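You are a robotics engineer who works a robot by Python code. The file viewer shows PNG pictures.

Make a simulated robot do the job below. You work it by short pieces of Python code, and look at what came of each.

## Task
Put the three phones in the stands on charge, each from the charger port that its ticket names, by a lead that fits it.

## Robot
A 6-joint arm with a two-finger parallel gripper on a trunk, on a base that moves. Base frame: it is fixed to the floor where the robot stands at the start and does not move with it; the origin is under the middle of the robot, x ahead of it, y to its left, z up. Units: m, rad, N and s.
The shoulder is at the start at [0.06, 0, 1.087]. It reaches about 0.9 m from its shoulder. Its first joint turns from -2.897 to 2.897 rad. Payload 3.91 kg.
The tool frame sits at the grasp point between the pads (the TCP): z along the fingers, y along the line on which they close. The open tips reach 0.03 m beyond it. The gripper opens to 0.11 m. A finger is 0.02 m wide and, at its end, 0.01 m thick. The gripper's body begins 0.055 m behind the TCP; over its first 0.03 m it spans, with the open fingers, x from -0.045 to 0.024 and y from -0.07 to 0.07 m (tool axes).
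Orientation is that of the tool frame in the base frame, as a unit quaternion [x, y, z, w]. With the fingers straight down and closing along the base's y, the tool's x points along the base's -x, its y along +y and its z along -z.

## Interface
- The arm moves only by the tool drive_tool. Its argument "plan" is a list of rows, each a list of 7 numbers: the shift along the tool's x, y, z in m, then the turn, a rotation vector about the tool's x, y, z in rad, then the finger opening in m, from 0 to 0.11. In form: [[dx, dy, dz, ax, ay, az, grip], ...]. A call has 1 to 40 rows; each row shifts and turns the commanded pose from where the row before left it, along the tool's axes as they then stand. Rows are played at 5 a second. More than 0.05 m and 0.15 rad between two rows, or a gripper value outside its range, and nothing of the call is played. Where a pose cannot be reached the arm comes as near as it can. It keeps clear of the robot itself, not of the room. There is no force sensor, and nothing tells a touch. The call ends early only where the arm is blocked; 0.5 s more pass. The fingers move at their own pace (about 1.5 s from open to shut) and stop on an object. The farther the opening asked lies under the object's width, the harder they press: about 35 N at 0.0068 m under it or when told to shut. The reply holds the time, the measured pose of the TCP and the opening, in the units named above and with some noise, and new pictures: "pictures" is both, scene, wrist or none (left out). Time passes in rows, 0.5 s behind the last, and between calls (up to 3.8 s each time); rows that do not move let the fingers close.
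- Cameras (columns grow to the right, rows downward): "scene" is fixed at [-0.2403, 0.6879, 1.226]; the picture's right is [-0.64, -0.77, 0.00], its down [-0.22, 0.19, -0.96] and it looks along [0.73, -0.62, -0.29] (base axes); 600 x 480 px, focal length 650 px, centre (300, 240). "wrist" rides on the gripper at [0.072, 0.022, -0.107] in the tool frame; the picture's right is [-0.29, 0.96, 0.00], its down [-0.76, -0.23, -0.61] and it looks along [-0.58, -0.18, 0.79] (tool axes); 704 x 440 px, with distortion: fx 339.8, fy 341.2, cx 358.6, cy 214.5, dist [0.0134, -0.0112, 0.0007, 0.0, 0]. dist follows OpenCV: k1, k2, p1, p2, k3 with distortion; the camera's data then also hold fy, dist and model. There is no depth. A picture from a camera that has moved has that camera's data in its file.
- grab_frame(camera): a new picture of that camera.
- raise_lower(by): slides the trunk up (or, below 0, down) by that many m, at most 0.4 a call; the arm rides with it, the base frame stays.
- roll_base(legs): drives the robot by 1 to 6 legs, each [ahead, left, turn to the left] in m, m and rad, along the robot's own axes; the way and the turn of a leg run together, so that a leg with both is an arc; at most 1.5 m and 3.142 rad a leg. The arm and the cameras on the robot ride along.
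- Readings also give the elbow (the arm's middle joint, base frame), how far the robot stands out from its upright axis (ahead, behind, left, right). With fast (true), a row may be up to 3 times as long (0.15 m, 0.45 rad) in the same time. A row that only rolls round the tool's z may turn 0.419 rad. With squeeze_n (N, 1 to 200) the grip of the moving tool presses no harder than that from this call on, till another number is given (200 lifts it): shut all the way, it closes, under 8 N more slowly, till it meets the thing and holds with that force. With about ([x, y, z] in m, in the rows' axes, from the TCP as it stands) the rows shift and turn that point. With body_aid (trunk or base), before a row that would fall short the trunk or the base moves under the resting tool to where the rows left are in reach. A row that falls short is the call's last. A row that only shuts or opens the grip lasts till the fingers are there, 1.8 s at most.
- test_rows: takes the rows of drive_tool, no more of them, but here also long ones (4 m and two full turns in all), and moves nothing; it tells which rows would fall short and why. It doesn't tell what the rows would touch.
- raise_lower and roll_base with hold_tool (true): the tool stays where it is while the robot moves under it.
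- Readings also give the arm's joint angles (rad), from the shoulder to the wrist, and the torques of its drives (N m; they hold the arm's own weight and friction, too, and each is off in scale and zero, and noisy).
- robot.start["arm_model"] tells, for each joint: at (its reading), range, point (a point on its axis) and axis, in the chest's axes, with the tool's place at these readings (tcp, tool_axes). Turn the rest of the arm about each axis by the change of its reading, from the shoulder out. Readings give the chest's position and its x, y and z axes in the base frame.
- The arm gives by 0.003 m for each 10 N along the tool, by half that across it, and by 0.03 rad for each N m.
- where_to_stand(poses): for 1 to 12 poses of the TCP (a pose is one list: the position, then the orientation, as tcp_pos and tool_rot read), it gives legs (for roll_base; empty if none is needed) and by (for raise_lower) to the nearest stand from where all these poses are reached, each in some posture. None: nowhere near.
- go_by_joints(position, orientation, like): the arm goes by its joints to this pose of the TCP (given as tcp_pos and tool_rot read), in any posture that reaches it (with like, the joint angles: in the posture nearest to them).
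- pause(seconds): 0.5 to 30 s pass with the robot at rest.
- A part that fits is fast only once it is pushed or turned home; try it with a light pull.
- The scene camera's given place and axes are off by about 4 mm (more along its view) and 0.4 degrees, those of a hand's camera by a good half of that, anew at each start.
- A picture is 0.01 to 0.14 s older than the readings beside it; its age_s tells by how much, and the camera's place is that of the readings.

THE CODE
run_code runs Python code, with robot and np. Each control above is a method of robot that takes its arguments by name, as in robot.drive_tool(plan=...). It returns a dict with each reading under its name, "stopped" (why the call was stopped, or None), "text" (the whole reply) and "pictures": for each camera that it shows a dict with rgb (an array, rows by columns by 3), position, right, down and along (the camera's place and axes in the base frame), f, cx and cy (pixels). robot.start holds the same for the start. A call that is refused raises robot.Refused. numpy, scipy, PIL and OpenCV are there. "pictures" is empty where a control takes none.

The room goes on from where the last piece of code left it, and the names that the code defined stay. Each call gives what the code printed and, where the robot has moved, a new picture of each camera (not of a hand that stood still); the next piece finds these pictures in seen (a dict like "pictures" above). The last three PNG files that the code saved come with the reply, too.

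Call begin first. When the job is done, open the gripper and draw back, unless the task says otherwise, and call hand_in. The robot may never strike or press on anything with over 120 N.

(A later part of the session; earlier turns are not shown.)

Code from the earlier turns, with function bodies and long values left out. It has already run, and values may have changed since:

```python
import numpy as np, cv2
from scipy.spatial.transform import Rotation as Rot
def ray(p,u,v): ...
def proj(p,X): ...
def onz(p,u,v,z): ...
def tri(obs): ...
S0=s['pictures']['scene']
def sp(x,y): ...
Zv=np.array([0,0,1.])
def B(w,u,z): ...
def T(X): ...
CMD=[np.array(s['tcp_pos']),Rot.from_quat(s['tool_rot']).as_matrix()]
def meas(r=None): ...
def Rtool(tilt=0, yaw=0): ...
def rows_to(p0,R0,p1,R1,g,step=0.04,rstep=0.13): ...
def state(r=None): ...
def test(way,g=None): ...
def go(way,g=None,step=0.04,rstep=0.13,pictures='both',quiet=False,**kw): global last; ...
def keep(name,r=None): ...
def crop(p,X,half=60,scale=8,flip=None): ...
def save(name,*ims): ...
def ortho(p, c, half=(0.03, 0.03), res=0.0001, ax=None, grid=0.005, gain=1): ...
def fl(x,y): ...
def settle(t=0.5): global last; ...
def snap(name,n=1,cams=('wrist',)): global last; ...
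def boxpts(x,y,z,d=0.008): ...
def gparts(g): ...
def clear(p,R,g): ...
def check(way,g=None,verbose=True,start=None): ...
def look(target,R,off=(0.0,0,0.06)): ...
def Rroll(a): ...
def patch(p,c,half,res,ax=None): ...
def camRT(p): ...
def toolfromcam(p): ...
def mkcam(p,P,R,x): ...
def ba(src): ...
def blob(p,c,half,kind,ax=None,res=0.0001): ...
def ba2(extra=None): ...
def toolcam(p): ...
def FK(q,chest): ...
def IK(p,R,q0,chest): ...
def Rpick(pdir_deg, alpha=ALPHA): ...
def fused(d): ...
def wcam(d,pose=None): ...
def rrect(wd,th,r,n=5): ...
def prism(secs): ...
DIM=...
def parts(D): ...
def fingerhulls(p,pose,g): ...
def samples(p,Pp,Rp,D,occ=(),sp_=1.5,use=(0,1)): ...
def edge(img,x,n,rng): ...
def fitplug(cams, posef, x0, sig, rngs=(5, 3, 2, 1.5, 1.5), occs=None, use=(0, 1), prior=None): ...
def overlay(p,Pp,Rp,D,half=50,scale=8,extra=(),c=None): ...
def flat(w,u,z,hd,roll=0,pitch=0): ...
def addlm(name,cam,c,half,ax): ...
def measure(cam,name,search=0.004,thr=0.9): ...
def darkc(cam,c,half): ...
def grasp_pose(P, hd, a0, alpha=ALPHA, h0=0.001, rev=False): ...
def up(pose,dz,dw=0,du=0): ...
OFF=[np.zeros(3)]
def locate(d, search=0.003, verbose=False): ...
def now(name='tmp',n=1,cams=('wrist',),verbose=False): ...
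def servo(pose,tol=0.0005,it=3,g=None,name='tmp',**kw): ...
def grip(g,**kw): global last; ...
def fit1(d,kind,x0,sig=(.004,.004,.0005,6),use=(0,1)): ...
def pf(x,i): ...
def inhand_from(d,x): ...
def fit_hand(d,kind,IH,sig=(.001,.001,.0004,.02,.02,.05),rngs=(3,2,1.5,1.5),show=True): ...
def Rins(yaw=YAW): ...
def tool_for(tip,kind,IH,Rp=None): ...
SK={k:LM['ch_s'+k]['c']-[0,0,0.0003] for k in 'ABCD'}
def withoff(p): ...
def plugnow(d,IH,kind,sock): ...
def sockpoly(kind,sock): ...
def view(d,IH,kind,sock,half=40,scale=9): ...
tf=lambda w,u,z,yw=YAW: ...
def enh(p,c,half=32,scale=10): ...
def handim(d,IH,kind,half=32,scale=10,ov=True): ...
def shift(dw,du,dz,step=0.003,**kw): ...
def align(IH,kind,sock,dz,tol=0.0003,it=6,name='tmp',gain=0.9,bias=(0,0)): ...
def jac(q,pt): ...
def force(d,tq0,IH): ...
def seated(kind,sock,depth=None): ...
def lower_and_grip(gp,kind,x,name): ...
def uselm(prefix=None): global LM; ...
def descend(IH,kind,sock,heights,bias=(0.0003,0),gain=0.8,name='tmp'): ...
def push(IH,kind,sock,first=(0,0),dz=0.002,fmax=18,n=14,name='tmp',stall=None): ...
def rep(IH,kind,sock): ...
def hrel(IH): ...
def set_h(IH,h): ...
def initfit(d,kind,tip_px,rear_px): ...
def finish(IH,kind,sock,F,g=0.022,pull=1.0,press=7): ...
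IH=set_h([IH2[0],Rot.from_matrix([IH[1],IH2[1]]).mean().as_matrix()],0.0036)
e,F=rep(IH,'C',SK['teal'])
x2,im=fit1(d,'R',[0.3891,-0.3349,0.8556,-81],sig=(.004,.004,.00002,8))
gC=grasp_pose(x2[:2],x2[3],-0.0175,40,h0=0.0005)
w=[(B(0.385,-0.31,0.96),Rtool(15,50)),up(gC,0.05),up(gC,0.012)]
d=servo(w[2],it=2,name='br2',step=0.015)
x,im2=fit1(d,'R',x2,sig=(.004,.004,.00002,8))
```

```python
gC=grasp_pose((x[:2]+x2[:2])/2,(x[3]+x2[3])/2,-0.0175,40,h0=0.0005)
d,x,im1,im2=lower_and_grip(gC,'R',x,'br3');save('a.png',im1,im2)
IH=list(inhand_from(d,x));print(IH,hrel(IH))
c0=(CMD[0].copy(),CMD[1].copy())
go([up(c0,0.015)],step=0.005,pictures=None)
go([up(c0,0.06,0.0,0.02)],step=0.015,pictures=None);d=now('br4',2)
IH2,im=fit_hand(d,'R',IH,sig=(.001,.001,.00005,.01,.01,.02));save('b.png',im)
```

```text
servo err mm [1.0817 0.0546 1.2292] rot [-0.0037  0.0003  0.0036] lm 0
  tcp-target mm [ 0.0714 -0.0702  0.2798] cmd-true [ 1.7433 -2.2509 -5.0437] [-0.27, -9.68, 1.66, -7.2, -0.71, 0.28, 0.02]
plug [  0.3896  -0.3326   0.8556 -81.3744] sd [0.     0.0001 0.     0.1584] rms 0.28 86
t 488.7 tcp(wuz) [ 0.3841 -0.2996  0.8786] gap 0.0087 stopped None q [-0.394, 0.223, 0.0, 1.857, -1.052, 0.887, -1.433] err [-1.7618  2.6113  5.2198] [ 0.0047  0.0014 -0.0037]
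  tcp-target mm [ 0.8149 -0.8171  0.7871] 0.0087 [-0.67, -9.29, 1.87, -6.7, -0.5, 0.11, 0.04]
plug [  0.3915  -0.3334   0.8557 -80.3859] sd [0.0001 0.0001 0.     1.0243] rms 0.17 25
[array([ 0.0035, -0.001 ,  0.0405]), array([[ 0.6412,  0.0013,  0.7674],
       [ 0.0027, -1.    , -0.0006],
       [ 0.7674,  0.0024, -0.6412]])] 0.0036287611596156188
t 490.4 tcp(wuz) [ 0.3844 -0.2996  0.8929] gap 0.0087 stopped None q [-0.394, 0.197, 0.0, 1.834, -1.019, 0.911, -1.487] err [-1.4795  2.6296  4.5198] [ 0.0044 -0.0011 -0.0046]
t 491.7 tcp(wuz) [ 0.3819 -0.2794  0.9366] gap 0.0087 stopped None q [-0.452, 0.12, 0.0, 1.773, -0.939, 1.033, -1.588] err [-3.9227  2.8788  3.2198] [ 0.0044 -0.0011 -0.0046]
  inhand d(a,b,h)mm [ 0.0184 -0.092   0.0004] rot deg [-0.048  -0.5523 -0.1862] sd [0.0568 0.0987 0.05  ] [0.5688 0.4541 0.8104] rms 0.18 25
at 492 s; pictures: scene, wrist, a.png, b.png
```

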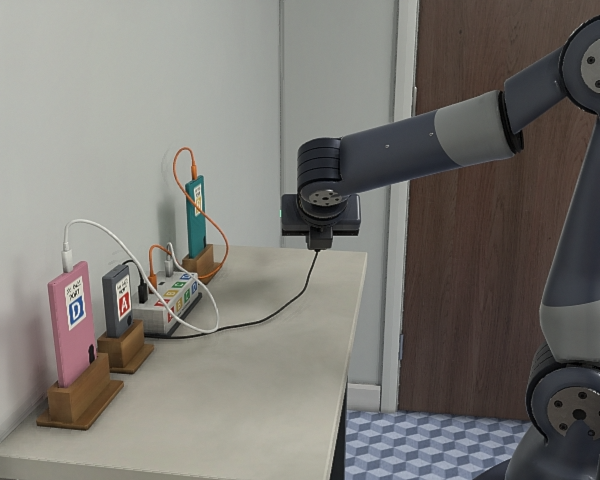

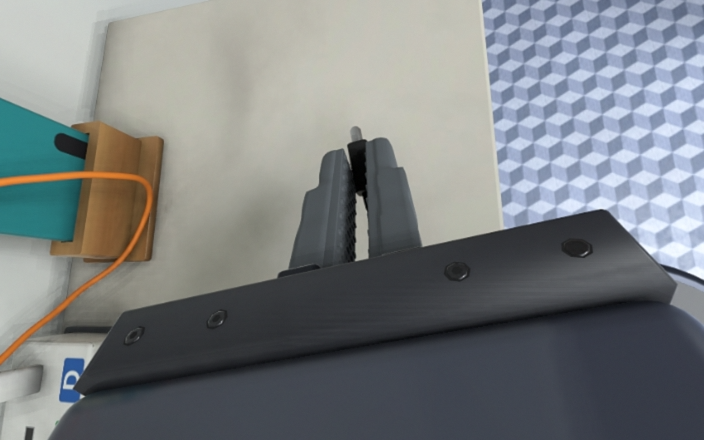

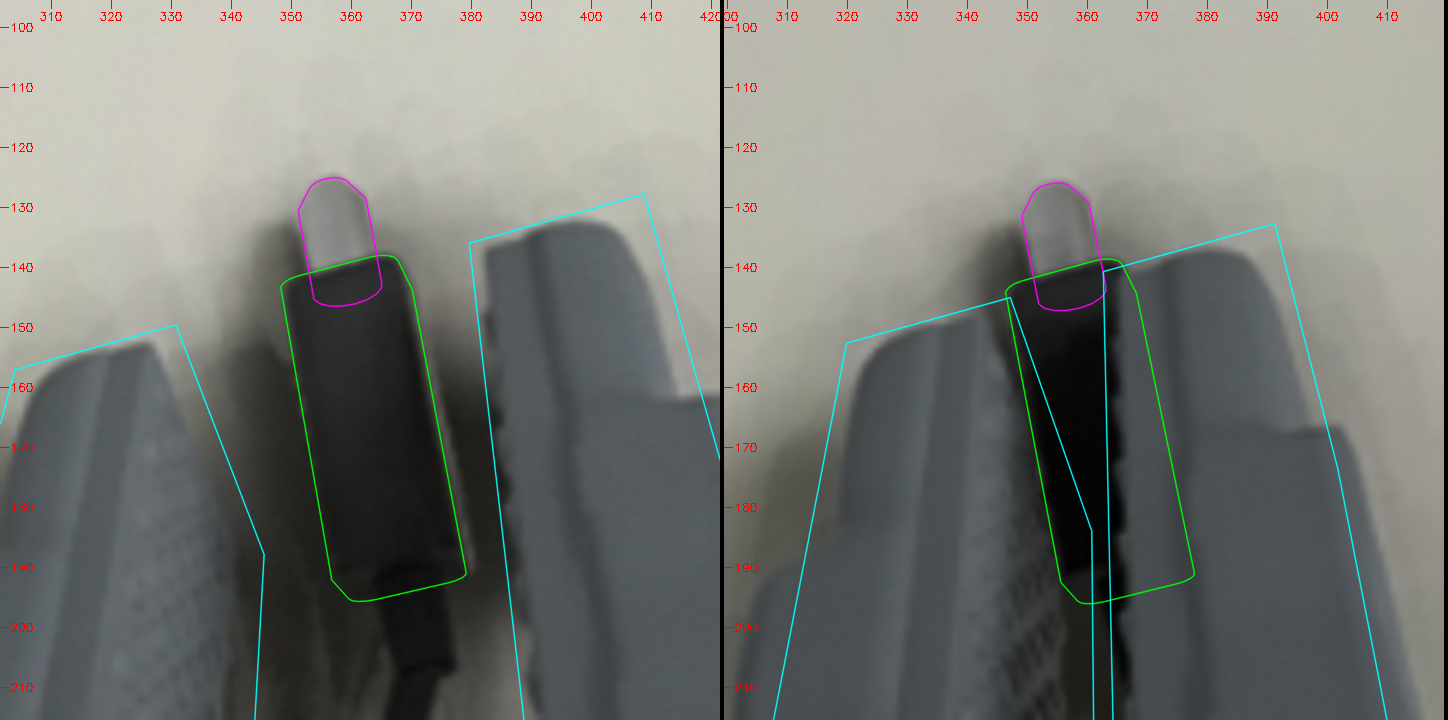

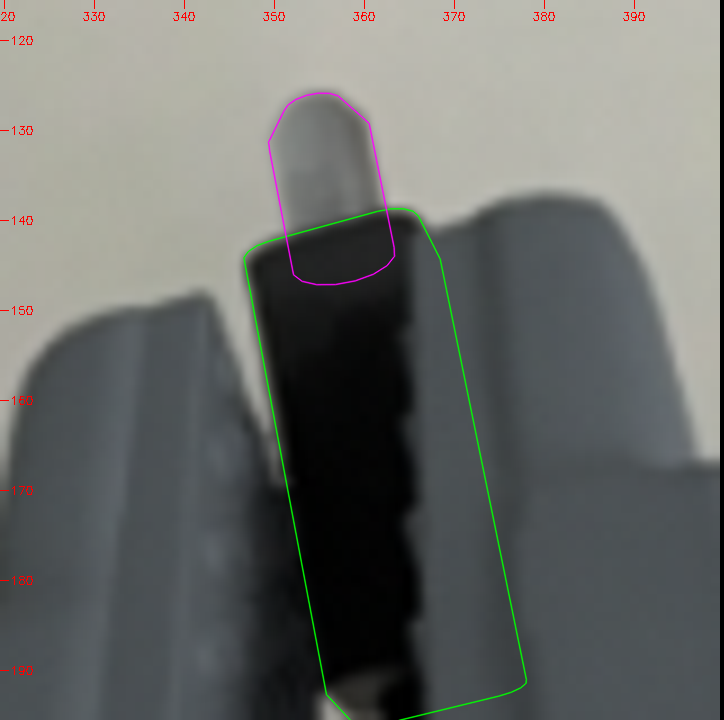

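```python
IH=set_h([IH2[0],Rot.from_matrix([IH[1],IH2[1]]).mean().as_matrix()],0.0052)
YAW_G=25
_Rins=Rins
def Rins(yaw=None): return _Rins(YAW_G if yaw is None else yaw)
tp=tool_for(SK['gray']+[0,0,0.015],'R',IH);print(T(tp[0]),{k:(round(v[0]*1000),v[1]) for k,v in clear(*tool_for(SK['gray']+[0,0,-0.009],'R',IH),0.009).items()})
w=[(B(0.38,-0.25,0.98),Rpick(-80,65)),(B(0.385,-0.21,1.0),Rtool(15,60)),(B(0.39,-0.16,1.02),tp[1]),(B(0.42,-0.07,1.05),tp[1])]
print(check(w),test(w+[tp]))
r=go(w[:3],step=0.02,rstep=0.1);a=r['pictures']
r=go(w[3:],step=0.015);save('a.png',a['scene']['rgb'],a['wrist']['rgb'])
```

```text
[ 0.5698 -0.0153  1.0234] {'fing': (2, 'gray'), 'body': (35, 'wall'), 'cam': (131, 'gray'), 'wrist': (94, 'wall')}
[ 0.38 -0.25  0.98] {'fing': (66, 'table'), 'body': (104, 'table'), 'cam': (205, 'table'), 'wrist': (169, 'table')}
[ 0.385 -0.21   1.   ] {'fing': (100, 'table'), 'body': (139, 'teal'), 'cam': (215, 'table'), 'wrist': (193, 'wall')}
[ 0.39 -0.16  1.02] {'fing': (121, 'table'), 'body': (147, 'teal'), 'cam': (183, 'table'), 'wrist': (206, 'wall')}
[ 0.42 -0.07  1.05] {'fing': (146, 'table'), 'body': (185, 'wall'), 'cam': (186, 'table'), 'wrist': (244, 'wall')}
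0.06644487044366432 every row is in reach
t 497.2 tcp(wuz) [ 0.3876 -0.1573  1.024 ] gap 0.0087 stopped None q [-0.056, -0.07, 0.0, 1.607, 0.642, 1.3, -1.183] err [-2.3684  2.7484  4.    ] [-0.0042 -0.0012  0.0009]
t 499.6 tcp(wuz) [ 0.4163 -0.0675  1.0546] gap 0.0087 stopped None q [-0.389, -0.113, 0.0, 1.552, 0.503, 1.204, -0.833] err [-3.667   2.5397  4.6   ] [-0.0061  0.0001 -0.0013]
at 500 s; pictures: scene, wrist, a.png
```

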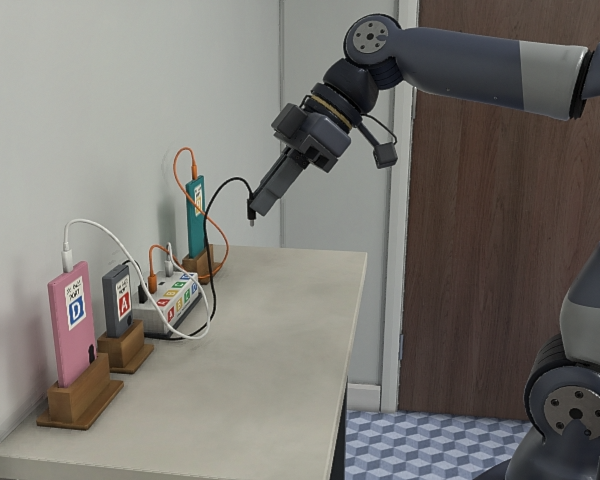

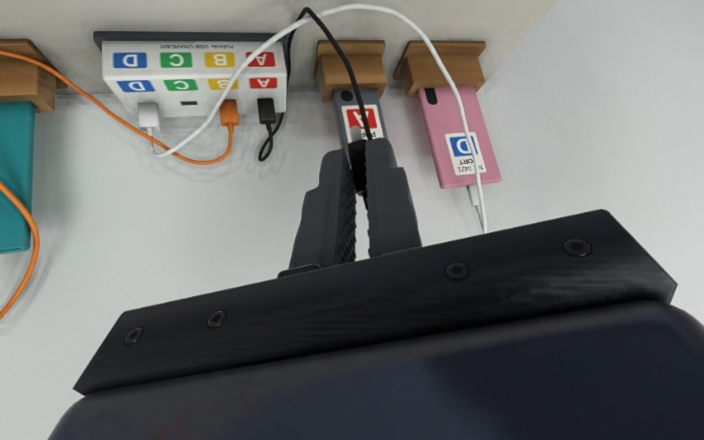

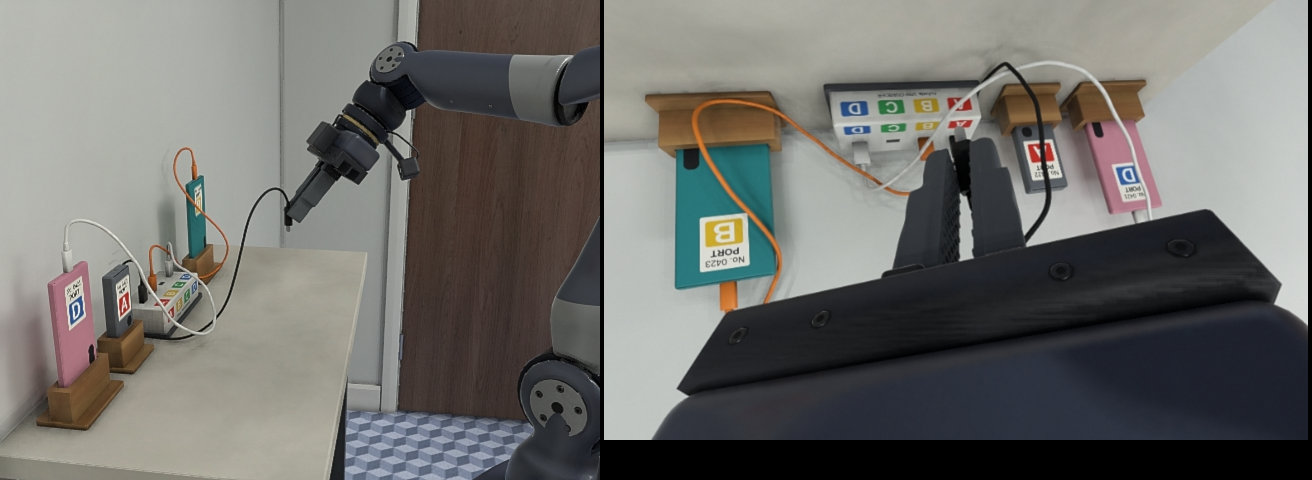

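```python
w=[(B(0.47,-0.10,1.06),tp[1]),(B(0.555,-0.10,1.055),tp[1])]
print(check(w),test(w))
r=go(w,step=0.012);a=r['pictures']
save('a.png',crop(a['scene'],(150,260),(110,110),4))
```

```text
[ 0.47 -0.1   1.06] {'fing': (129, 'gray'), 'body': (135, 'wall'), 'cam': (208, 'table'), 'wrist': (194, 'wall')}
[ 0.555 -0.1    1.055] {'fing': (50, 'wall'), 'body': (50, 'wall'), 'cam': (176, 'wall'), 'wrist': (109, 'wall')}
0.04974418677777903 every row is in reach
t 503.2 tcp(wuz) [ 0.5518 -0.0985  1.0587] gap 0.0087 stopped None q [-0.431, 0.265, 0.0, 1.162, 0.48, 1.194, -0.789] err [-3.2364  1.5461  3.7   ] [-0.0052  0.0003  0.0013]
at 503 s; pictures: scene, wrist, a.png
```

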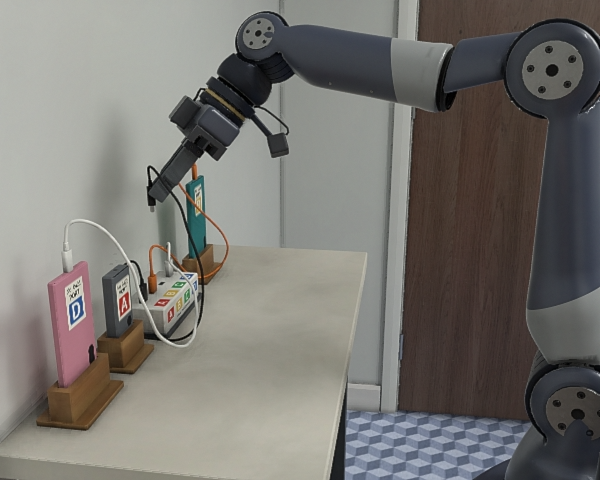

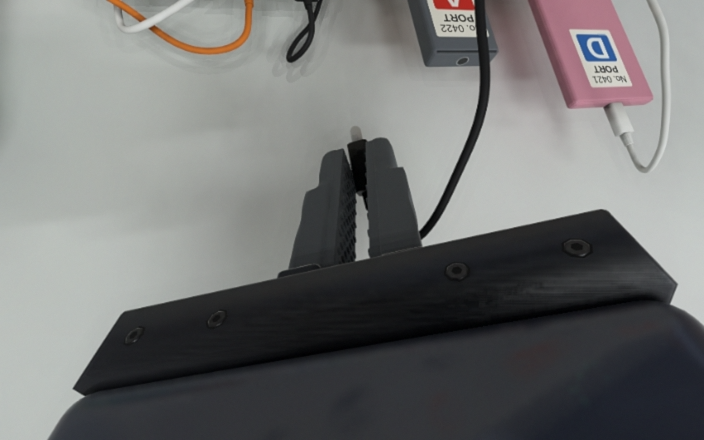

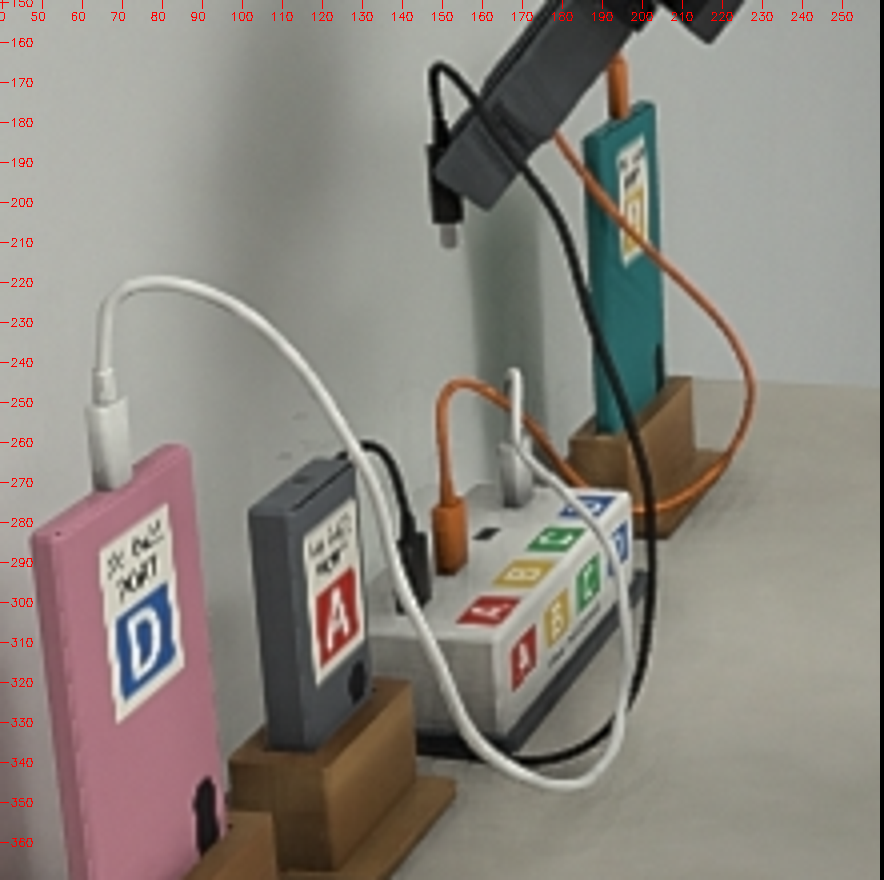

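```python
OFF[0]=B(0.003,-0.0015,-0.004)
w=[withoff(tool_for(SK['gray']+[0,0,0.04],'R',IH)),withoff(tool_for(SK['gray']+[0,0,0.012],'R',IH))]
print(check(w),test(w));r=go(w,step=0.008)
uselm('gray');d=now('bg1',3,('wrist','scene'),True)
save('b.png',view(d,IH,'R',SK['gray']),crop(d['scene'],(120,255),50,7))
```

```text
[ 0.5728 -0.0168  1.0444] {'fing': (32, 'wall'), 'body': (32, 'wall'), 'cam': (157, 'gray'), 'wrist': (91, 'wall')}
[ 0.5728 -0.0168  1.0164] {'fing': (19, 'gray'), 'body': (32, 'wall'), 'cam': (138, 'gray'), 'wrist': (91, 'wall')}
0.01897456321016977 every row is in reach
t 506.5 tcp(wuz) [ 0.571  -0.0138  1.0215] gap 0.0087 stopped None q [-0.644, 0.272, 0.0, 1.265, 0.387, 1.004, -0.625] err [-1.7637  3.0181  5.1341] [-0.0052  0.0003  0.0013]
  locate 5 rms 0.032 corr mm [-0.554  -0.0658 -0.1841]
  tip-socket mm [-0.0116  1.3994 13.32  ] tilt deg(w,u,z) [0.1289 0.0867 0.2698] lm 5 cmd-true [ 2.9085 -2.7117 -5.331 ] tq [-0.49, -12.52, 1.6, -8.95, 0.38, -0.42, 0.05]
at 507 s; pictures: scene, wrist, b.png
```

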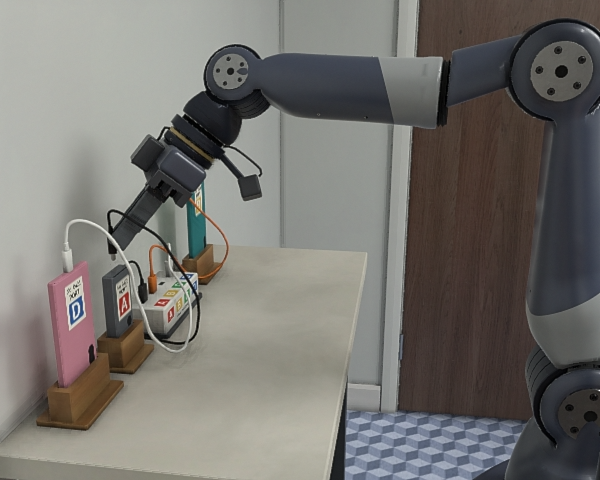

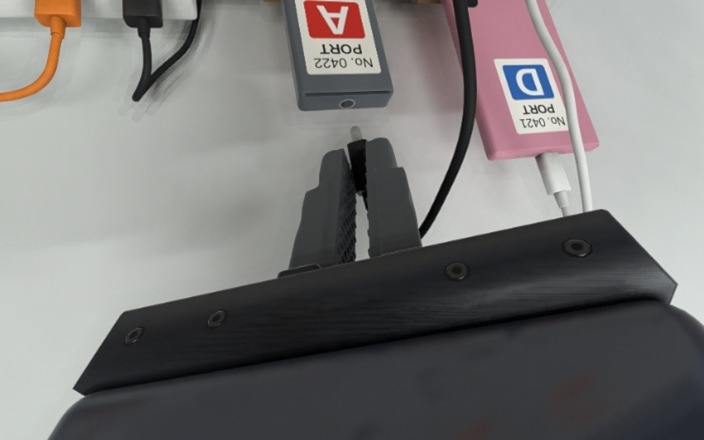

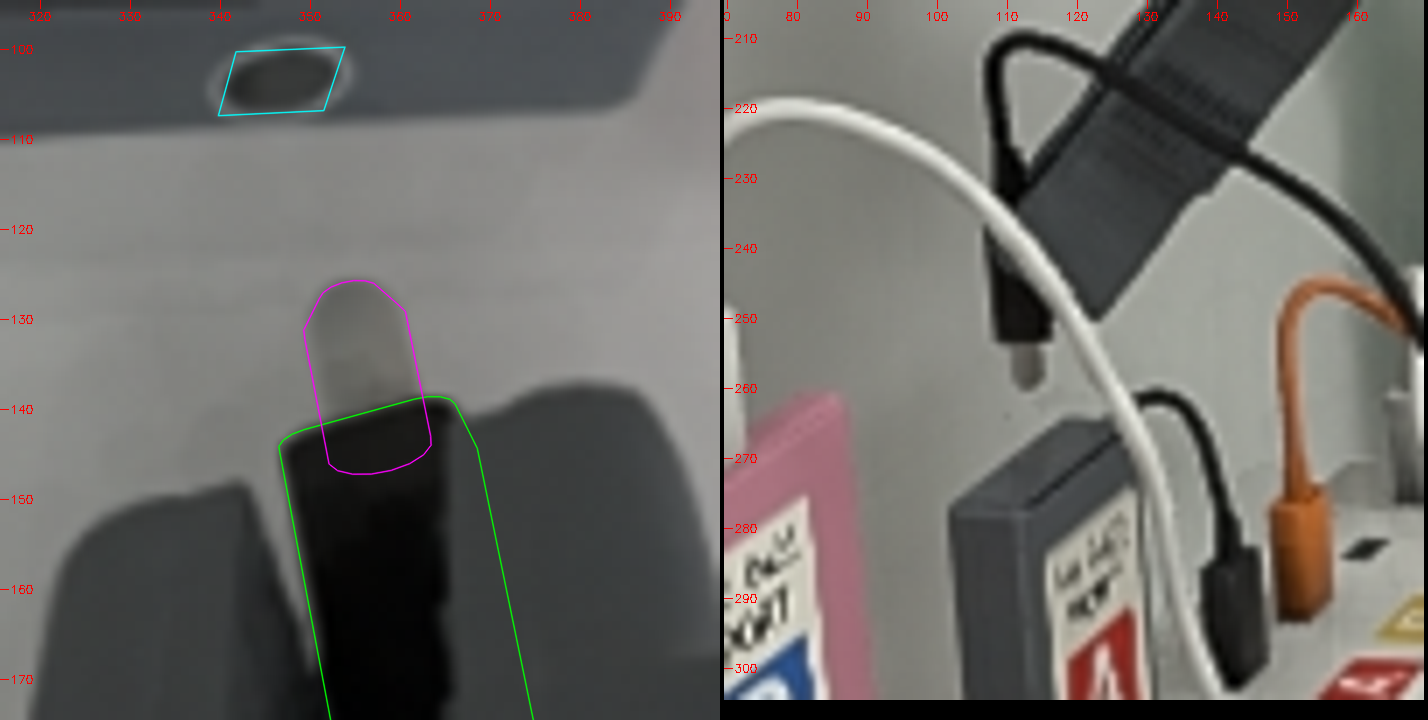

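```python
d,e=descend(IH,'R',SK['gray'],[0.0105,0.0085,0.0065,0.0048,0.003],bias=(0,0),gain=0.55)
TQ0=np.array(d['tq'])
d,e=descend(IH,'R',SK['gray'],[0.0013],bias=(0,0),gain=0.55)
d=now('bg2',3,('wrist','scene'),True)
save('b.png',view(d,IH,'R',SK['gray'],half=30,scale=12),crop(d['scene'],(115,264),20,18))
```

```text
tip-socket mm [-0.0236  1.3723 13.3561] tilt deg(w,u,z) [0.1275 0.0878 0.2697] lm 5 cmd-true [ 2.9197 -2.6857 -5.3677] tq [-0.58, -12.18, 1.82, -8.74, 0.39, -0.47, 0.04]
  tip-socket mm [ 0.0313  0.5838 11.2824] tilt deg(w,u,z) [0.1068 0.0774 0.2359] lm 5 cmd-true [ 2.8904 -2.6787 -6.1496] tq [-0.64, -12.3, 1.56, -8.9, 0.37, -0.46, 0.05]
  tip-socket mm [-0.0638  0.5095  7.3157] tilt deg(w,u,z) [0.1064 0.1088 0.2266] lm 7 cmd-true [ 2.947  -2.9291 -4.9764] tq [-0.42, -12.3, 1.65, -8.76, 0.36, -0.46, 0.06]
  tip-socket mm [0.8707 1.0117 6.5792] tilt deg(w,u,z) [0.1201 0.0999 0.3122] lm 7 cmd-true [ 2.0412 -3.6716 -5.0503] tq [-0.37, -12.67, 1.71, -8.77, 0.39, -0.46, 0.03]
  tip-socket mm [-0.0818 -0.4793  5.3902] tilt deg(w,u,z) [0.1114 0.1059 0.2567] lm 7 cmd-true [ 2.5188 -2.7628 -5.6439] tq [-0.45, -12.43, 1.55, -8.72, 0.39, -0.44, 0.03]
  tip-socket mm [-0.1723 -0.4888  2.736 ] tilt deg(w,u,z) [0.1311 0.0558 0.3053] lm 6 cmd-true [ 2.6832 -2.4584 -5.3594] tq [-0.5, -12.53, 1.84, -8.82, 0.43, -0.45, 0.05]
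  tip-socket mm [-0.1699 -0.5126  2.7266] tilt deg(w,u,z) [0.1304 0.056  0.304 ] lm 6 cmd-true [ 2.6808 -2.4355 -5.3502] tq [-0.34, -12.17, 1.7, -8.86, 0.41, -0.42, 0.02]
  tip-socket mm [-0.2568 -0.0189  1.5769] tilt deg(w,u,z) [0.1107 0.0946 0.2919] lm 6 cmd-true [ 2.8351 -2.6658 -5.6436] tq [-0.3, -12.26, 1.68, -8.84, 0.4, -0.4, 0.03]
  locate 6 rms 0.021 corr mm [-0.0957 -0.3785 -0.2668]
  tip-socket mm [-0.2387 -0.0264  1.5944] tilt deg(w,u,z) [0.1075 0.0948 0.2934] lm 6 cmd-true [ 2.8166 -2.6601 -5.6616] tq [-0.57, -12.29, 1.74, -8.79, 0.39, -0.44, 0.04]
at 516 s; pictures: scene, wrist, b.png
```

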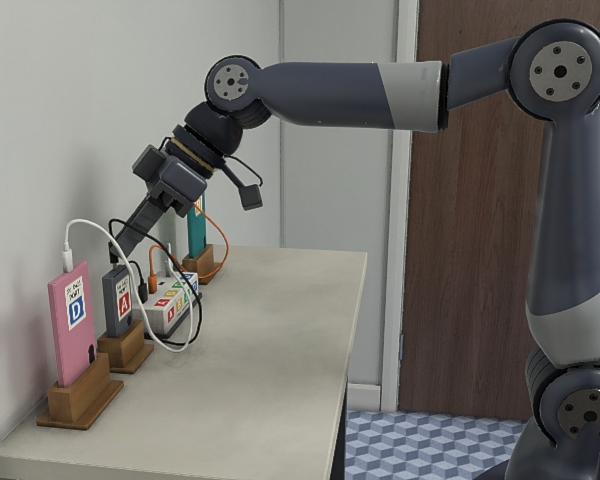

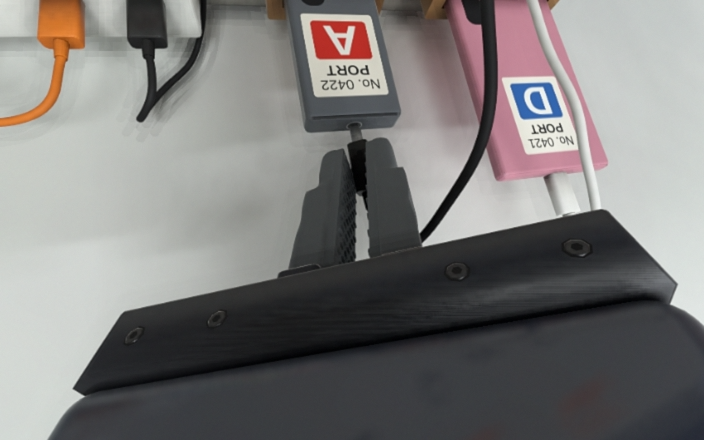

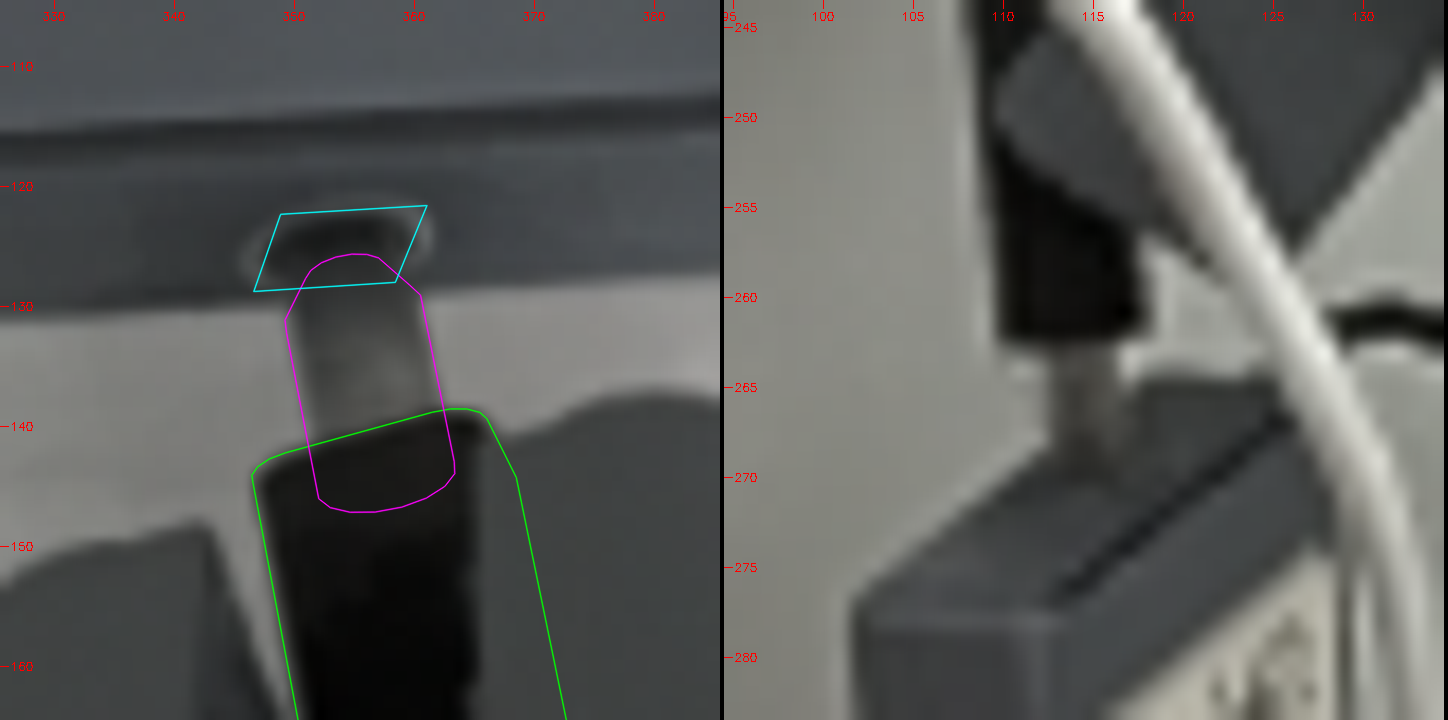

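```python
d,e,F=push(IH,'R',SK['gray'],first=(0.0001,0),dz=0.0015,fmax=15,n=18)
d=now('bg3',3,('wrist','scene'),True)
save('b.png',view(d,IH,'R',SK['gray'],half=30,scale=12),crop(d['scene'],(115,264),20,18))
```

```text
e mm [-0.36 -0.23  0.22] F [-0.6 -0.2  1.4] tilt [0.13 0.12 0.33] lm 6
  e mm [-0.49 -0.25 -0.92] F [-0.7 -0.8  3. ] tilt [ 0.16 -0.04  0.2 ] lm 6
  e mm [-0.74 -0.28 -1.38] F [-0.2 -0.6  3.7] tilt [ 0.17 -0.07  0.21] lm 6
  e mm [-0.6  -0.35 -2.56] F [-0.5  1.   5.2] tilt [ 0.22 -0.24  0.34] lm 6
  e mm [-0.69 -0.39 -3.  ] F [-0.3  0.9  6.8] tilt [ 0.26 -0.31  0.34] lm 6
  e mm [-0.79 -0.44 -3.5 ] F [-0.5  1.4  8.8] tilt [ 0.34 -0.55  0.39] lm 6
  e mm [-0.54 -0.32 -4.16] F [-0.9  0.1  9.9] tilt [ 0.27 -0.65  0.29] lm 6
  e mm [-0.43 -0.27 -7.22] F [-0.9 -0.5  8.4] tilt [ 0.2  -0.5   0.27] lm 6
  e mm [-0.44 -0.29 -8.61] F [-1.1 -0.6  8.3] tilt [ 0.23 -0.47  0.25] lm 6
  e mm [-0.58 -0.33 -8.55] F [-0.4 -0.6  9.1] tilt [ 0.21 -0.56  0.22] lm 6
  locate 6 rms 0.030 corr mm [ 0.0003 -0.9017 -0.2043]
  tip-socket mm [-0.5822 -0.3302 -8.5528] tilt deg(w,u,z) [ 0.211  -0.5568  0.2206] lm 6 cmd-true [  3.7415  -2.3064 -10.2686] tq [-0.76, -7.35, 1.79, -4.5, -0.13, 0.72, 0.05]
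at 528 s; pictures: scene, wrist, b.png
```

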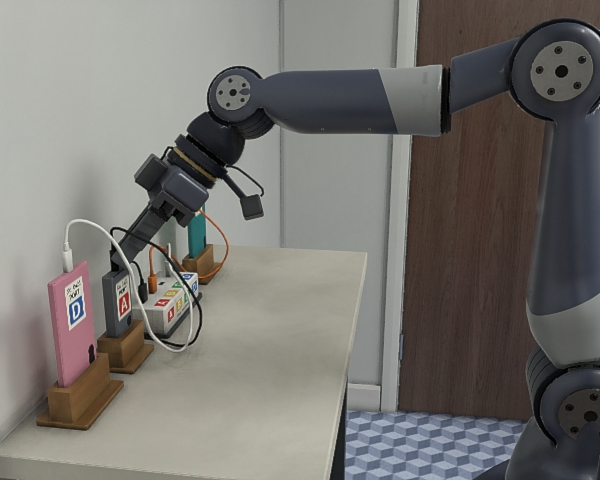

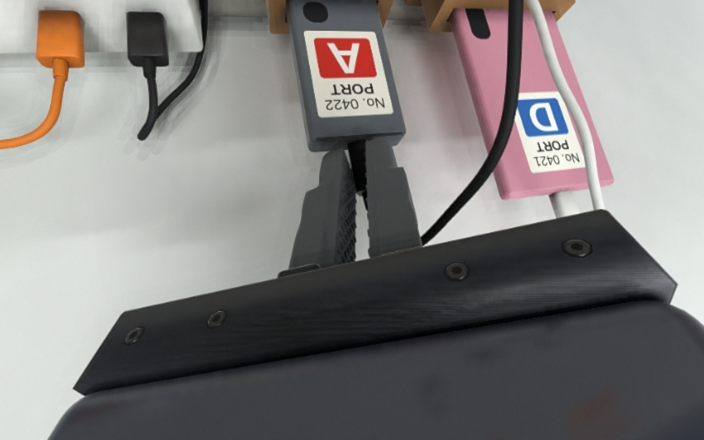

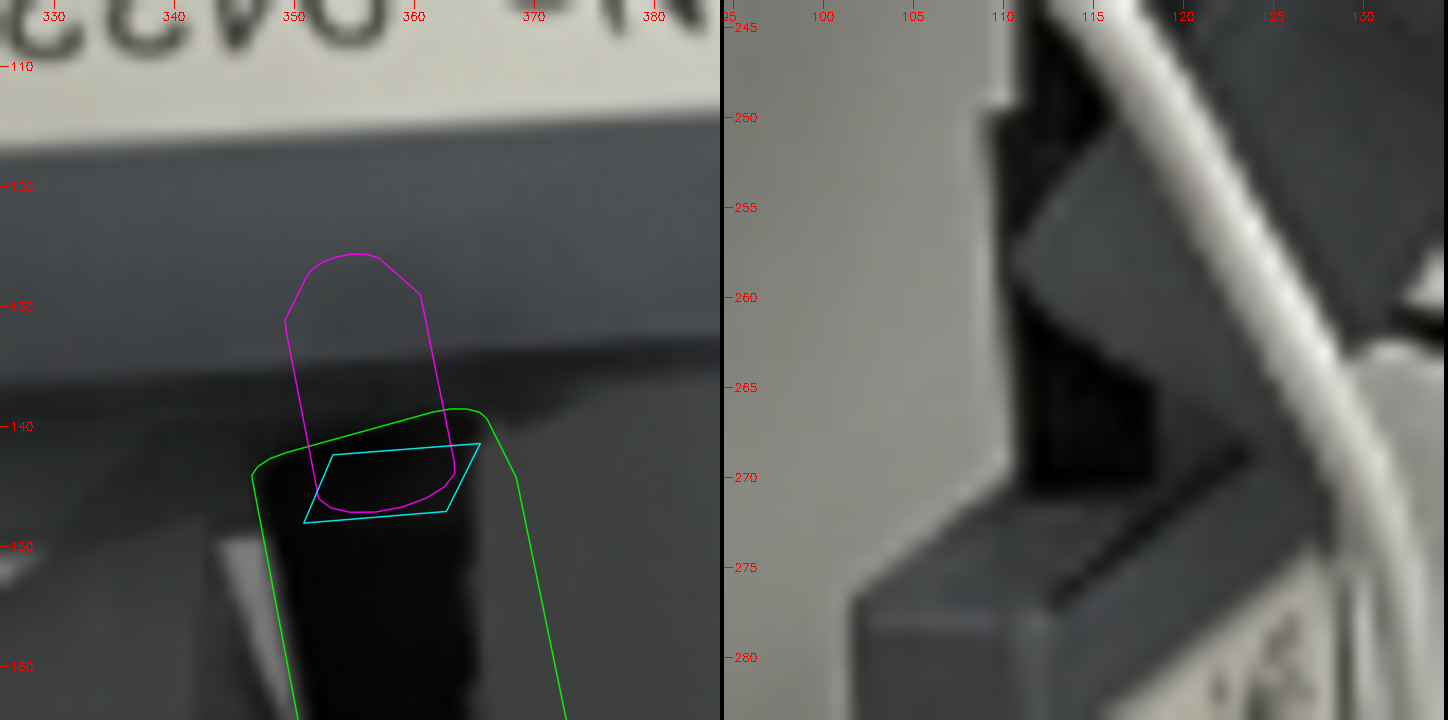

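```python
for i in range(2):
    shift(0,0,-0.0015,step=0.001);e,F=rep(IH,'R',SK['gray'])
shift(-0.0005,-0.0002,0)
d=finish(IH,'R',SK['gray'],F,g=0.019,pull=0.7)
save('b.png',crop(d['scene'],(125,255),50,8))
```

```text
e mm [-0.66 -0.33 -8.51] F [-0.7 -1.  14.9]
  e mm [-0.76 -0.36 -8.46] F [-0.8 -1.  16.7]
  e mm [-0.65 -0.34 -8.53] F [0.6 0.1 2.1]
  e mm [-0.68 -0.36 -8.46] F [-0.   0.  -0.8]
  e mm [-0.78 -0.37 -8.41] F [-0.5  0.1  5.2]
  e mm [-0.29 -0.23 -8.71] F [ 0.4 -0.2  2.2]
t 536.8 tcp(wuz) [ 0.5705 -0.0164  0.9989] gap 0.0188 stopped None q [-0.641, 0.276, 0.0, 1.328, 0.405, 0.944, -0.66] err [-1.5955  1.999   4.6216] [-0.0035 -0.0034 -0.0005]
t 538.6 tcp(wuz) [ 0.5339 -0.0262  1.0305] gap 0.0188 stopped None q [-0.604, 0.173, 0.0, 1.354, 0.408, 1.026, -0.665] err [-2.7168  2.9521  5.6506] [-0.0025 -0.005  -0.0008]
  locate 6 rms 0.035 corr mm [-0.3466 -0.3127 -0.8796]
at 539 s; pictures: scene, wrist, a.png, b.png
```

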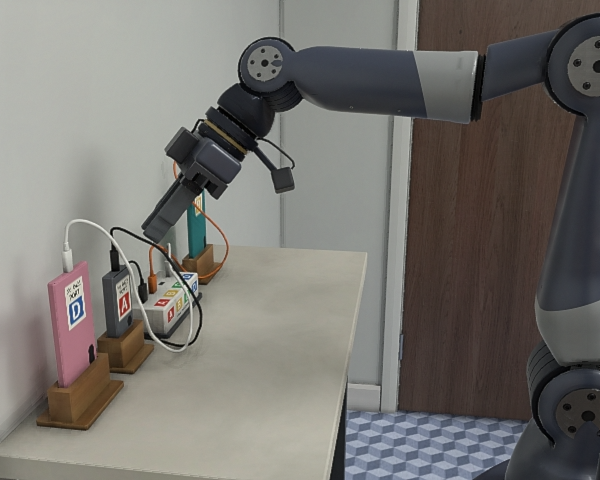

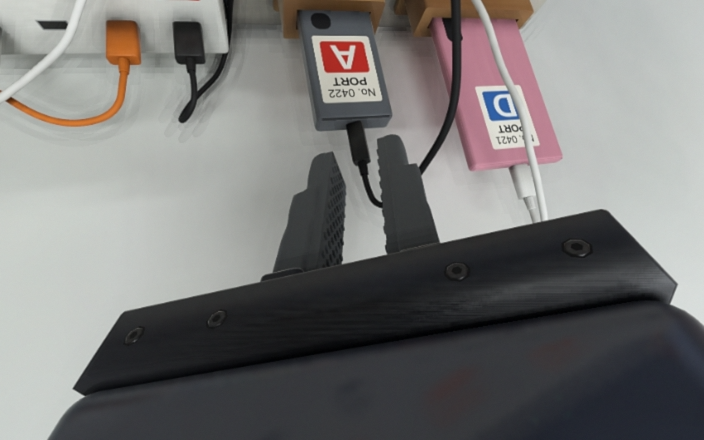

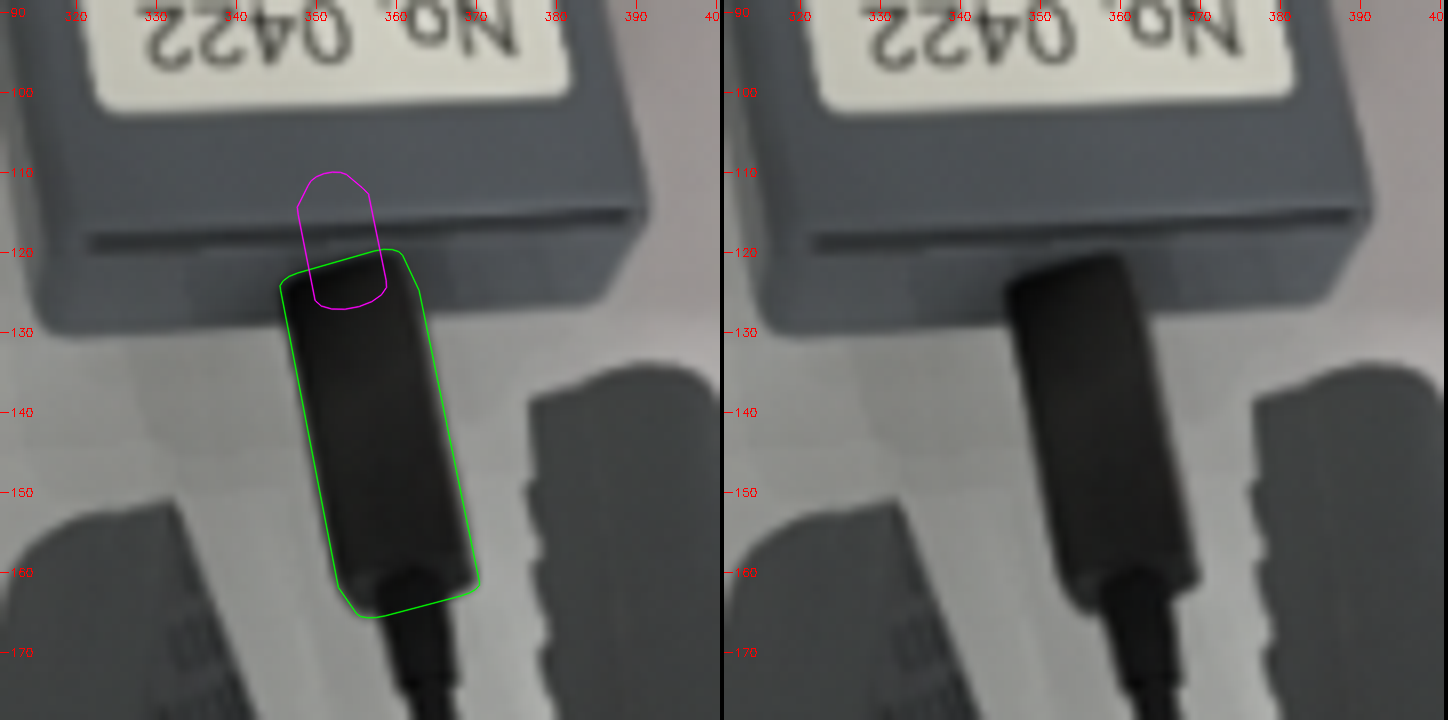

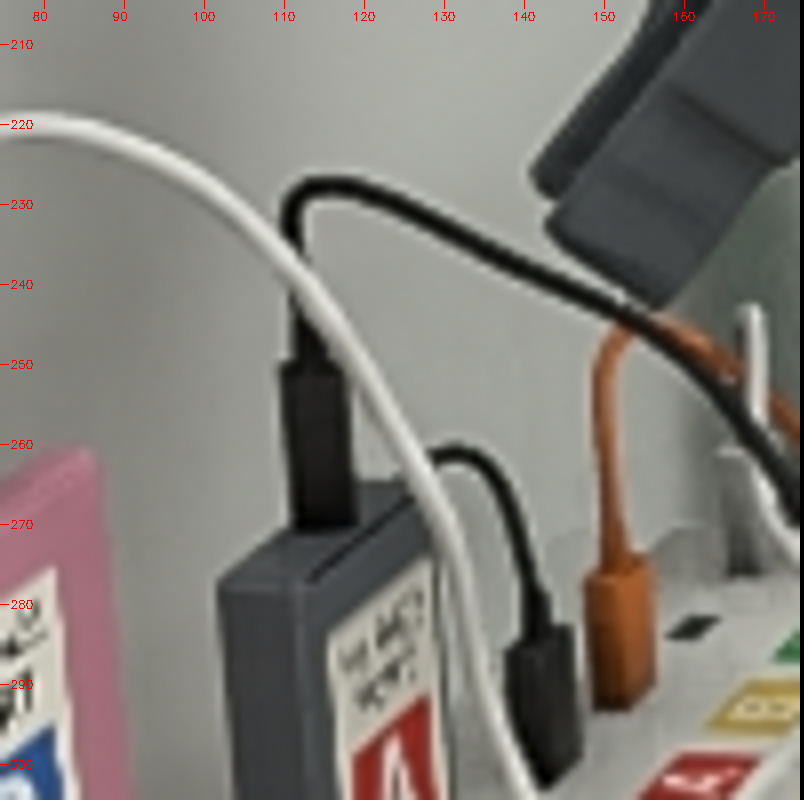

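```python
c0=(CMD[0].copy(),CMD[1].copy())
go([up(c0,0.05,-0.02,-0.02),(B(0.45,-0.12,1.08),Rtool(35))],step=0.015,pictures=None)
grip(0.11)
Rins=_Rins
v=[(B(0.44,-0.15,1.02),Rtool(40))];print(check(v),test(v));go(v,pictures=None)
uselm('ch_');d=now('chk1',3,('wrist','scene'),True)
ims=[]
for k in 'ABD':
    ims.append(overlay(d['cam'],*seated('A',SK[k]),DIM['A'],half=26,scale=9,c=proj(d['cam'],B(*SK[k])+Zv*0.01)))
save('a.png',*ims)
pause_=robot.pause(seconds=3);last=pause_
S=robot.grab_frame(camera='scene')['pictures']['scene']
save('b.png',crop(S0,(140,290),(115,150),3),crop(S,(140,290),(115,150),3))
```

```text
t 541.7 tcp(wuz) [ 0.4468 -0.1188  1.0856] gap 0.0188 stopped None q [-0.443, -0.03, 0.0, 1.356, 0.171, 1.22, -0.283] err [-3.2052  1.1532  5.6   ] [-0.001  -0.0044  0.0053]
t 543.0 tcp(wuz) [ 0.447  -0.1188  1.0851] gap 0.1105 stopped None q [-0.445, -0.026, 0.0, 1.354, 0.168, 1.223, -0.281] err [-2.9981  1.2375  5.1   ] [ 0.0001 -0.0019  0.005 ]
[ 0.44 -0.15  1.02] {'fing': (132, 'teal'), 'body': (172, 'teal'), 'cam': (176, 'table'), 'wrist': (235, 'wall')}
0.13165814217833113 every row is in reach
t 544.5 tcp(wuz) [ 0.4396 -0.1483  1.0243] gap 0.1105 stopped None q [-0.325, -0.065, 0.0, 1.6, 0.307, 0.969, -0.487] err [-0.4415  1.7042  4.3   ] [-0.001   0.0019  0.0016]
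  locate 7 rms 0.025 corr mm [-0.3725 -0.1897 -0.1186]
at 548 s; pictures: scene, wrist, a.png, b.png
```

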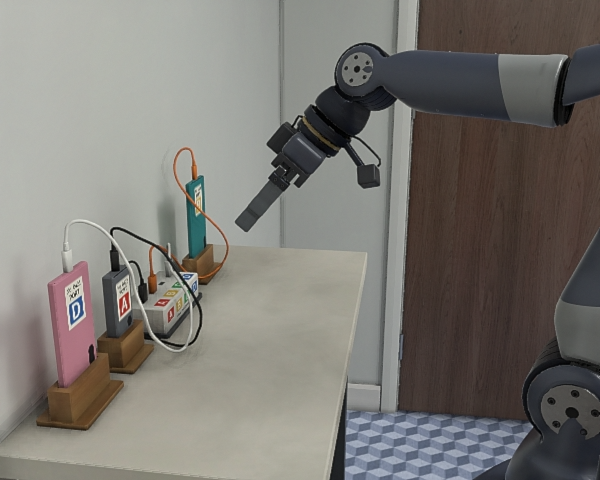

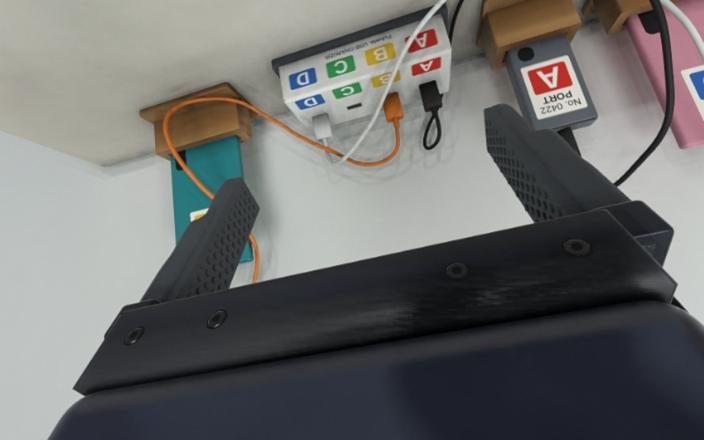

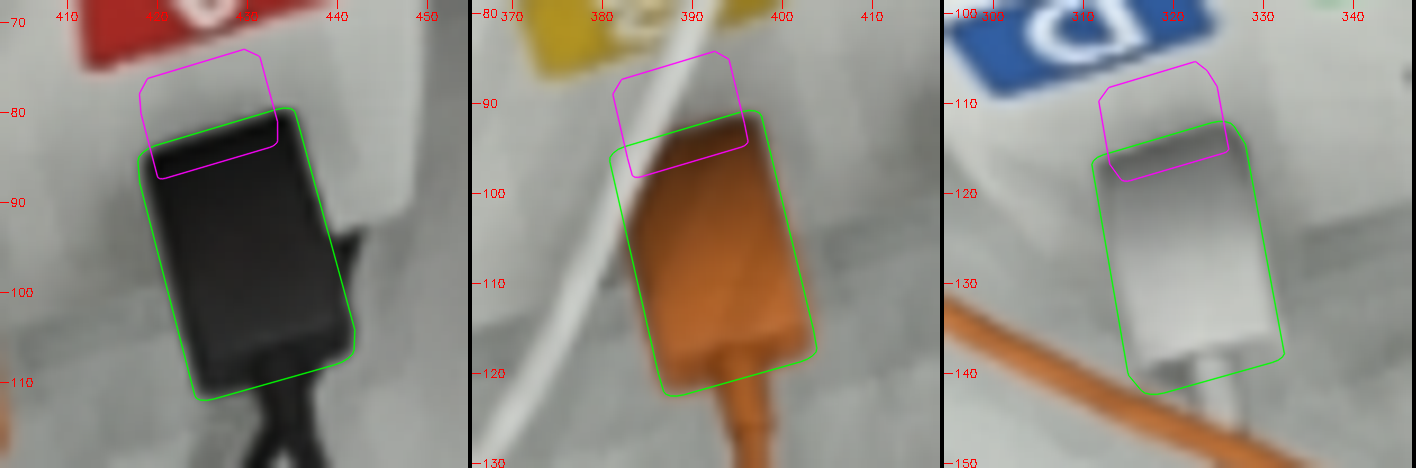

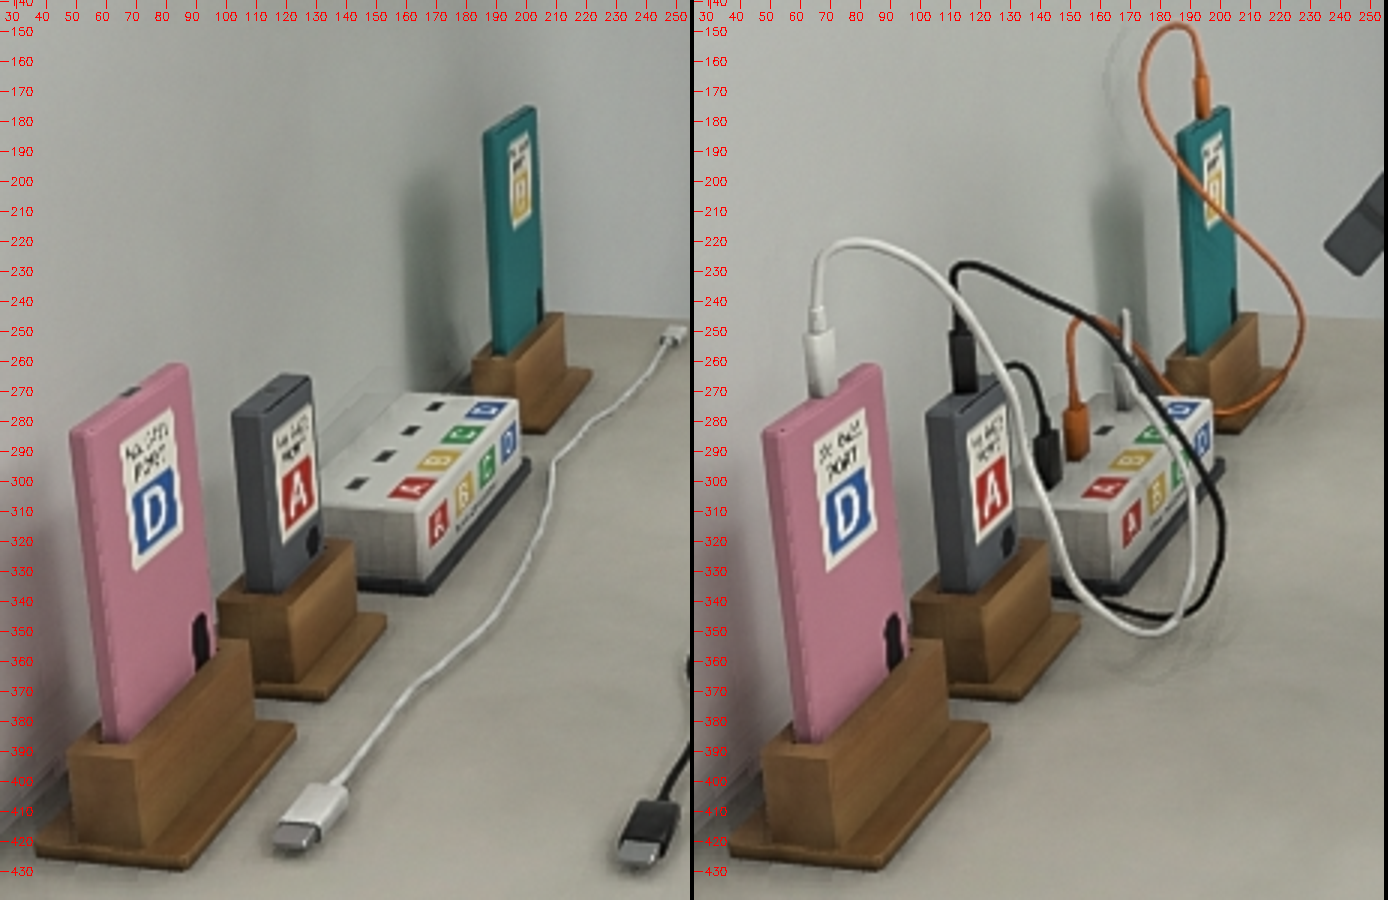

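```python
ims=[]
for n,k,u in(('teal','C',-0.317),('pink','C',0.11)):
    w=[(B(0.45,u,1.11),Rtool(35)),(B(0.50,u,1.10),Rtool(35))]
    if n=='pink': w=[(B(0.44,-0.25,1.13),Rtool(35)),(B(0.45,u,1.13),Rtool(35)),(B(0.50,u,1.115),Rtool(35))]
    go(w,pictures=None,quiet=True);uselm(n);d=now('chk'+n,3,verbose=True)
    ims.append(overlay(d['cam'],*seated(k,SK[n]),DIM[k],half=26,scale=10,c=proj(d['cam'],B(*SK[n])+Zv*0.01)))
save('a.png',*ims)
w=[(B(0.44,0.05,1.15),Rtool(30)),(B(0.33,-0.14,1.13),Rtool(20))];print(test(w));go(w,g=0.11)
```

```text
locate 6 rms 0.020 corr mm [-0.0972 -0.107  -0.4095]
  locate 6 rms 0.019 corr mm [-0.3727 -0.4255  0.3924]
every row is in reach
t 558.0 tcp(wuz) [ 0.3276 -0.1386  1.1345] gap 0.1105 stopped None q [-0.278, -0.129, 0.0, 1.211, 0.152, 1.735, -0.396] err [-2.387   1.4001  4.5   ] [-0.0033 -0.0042 -0.0057]
at 558 s; pictures: scene, wrist, a.png
```

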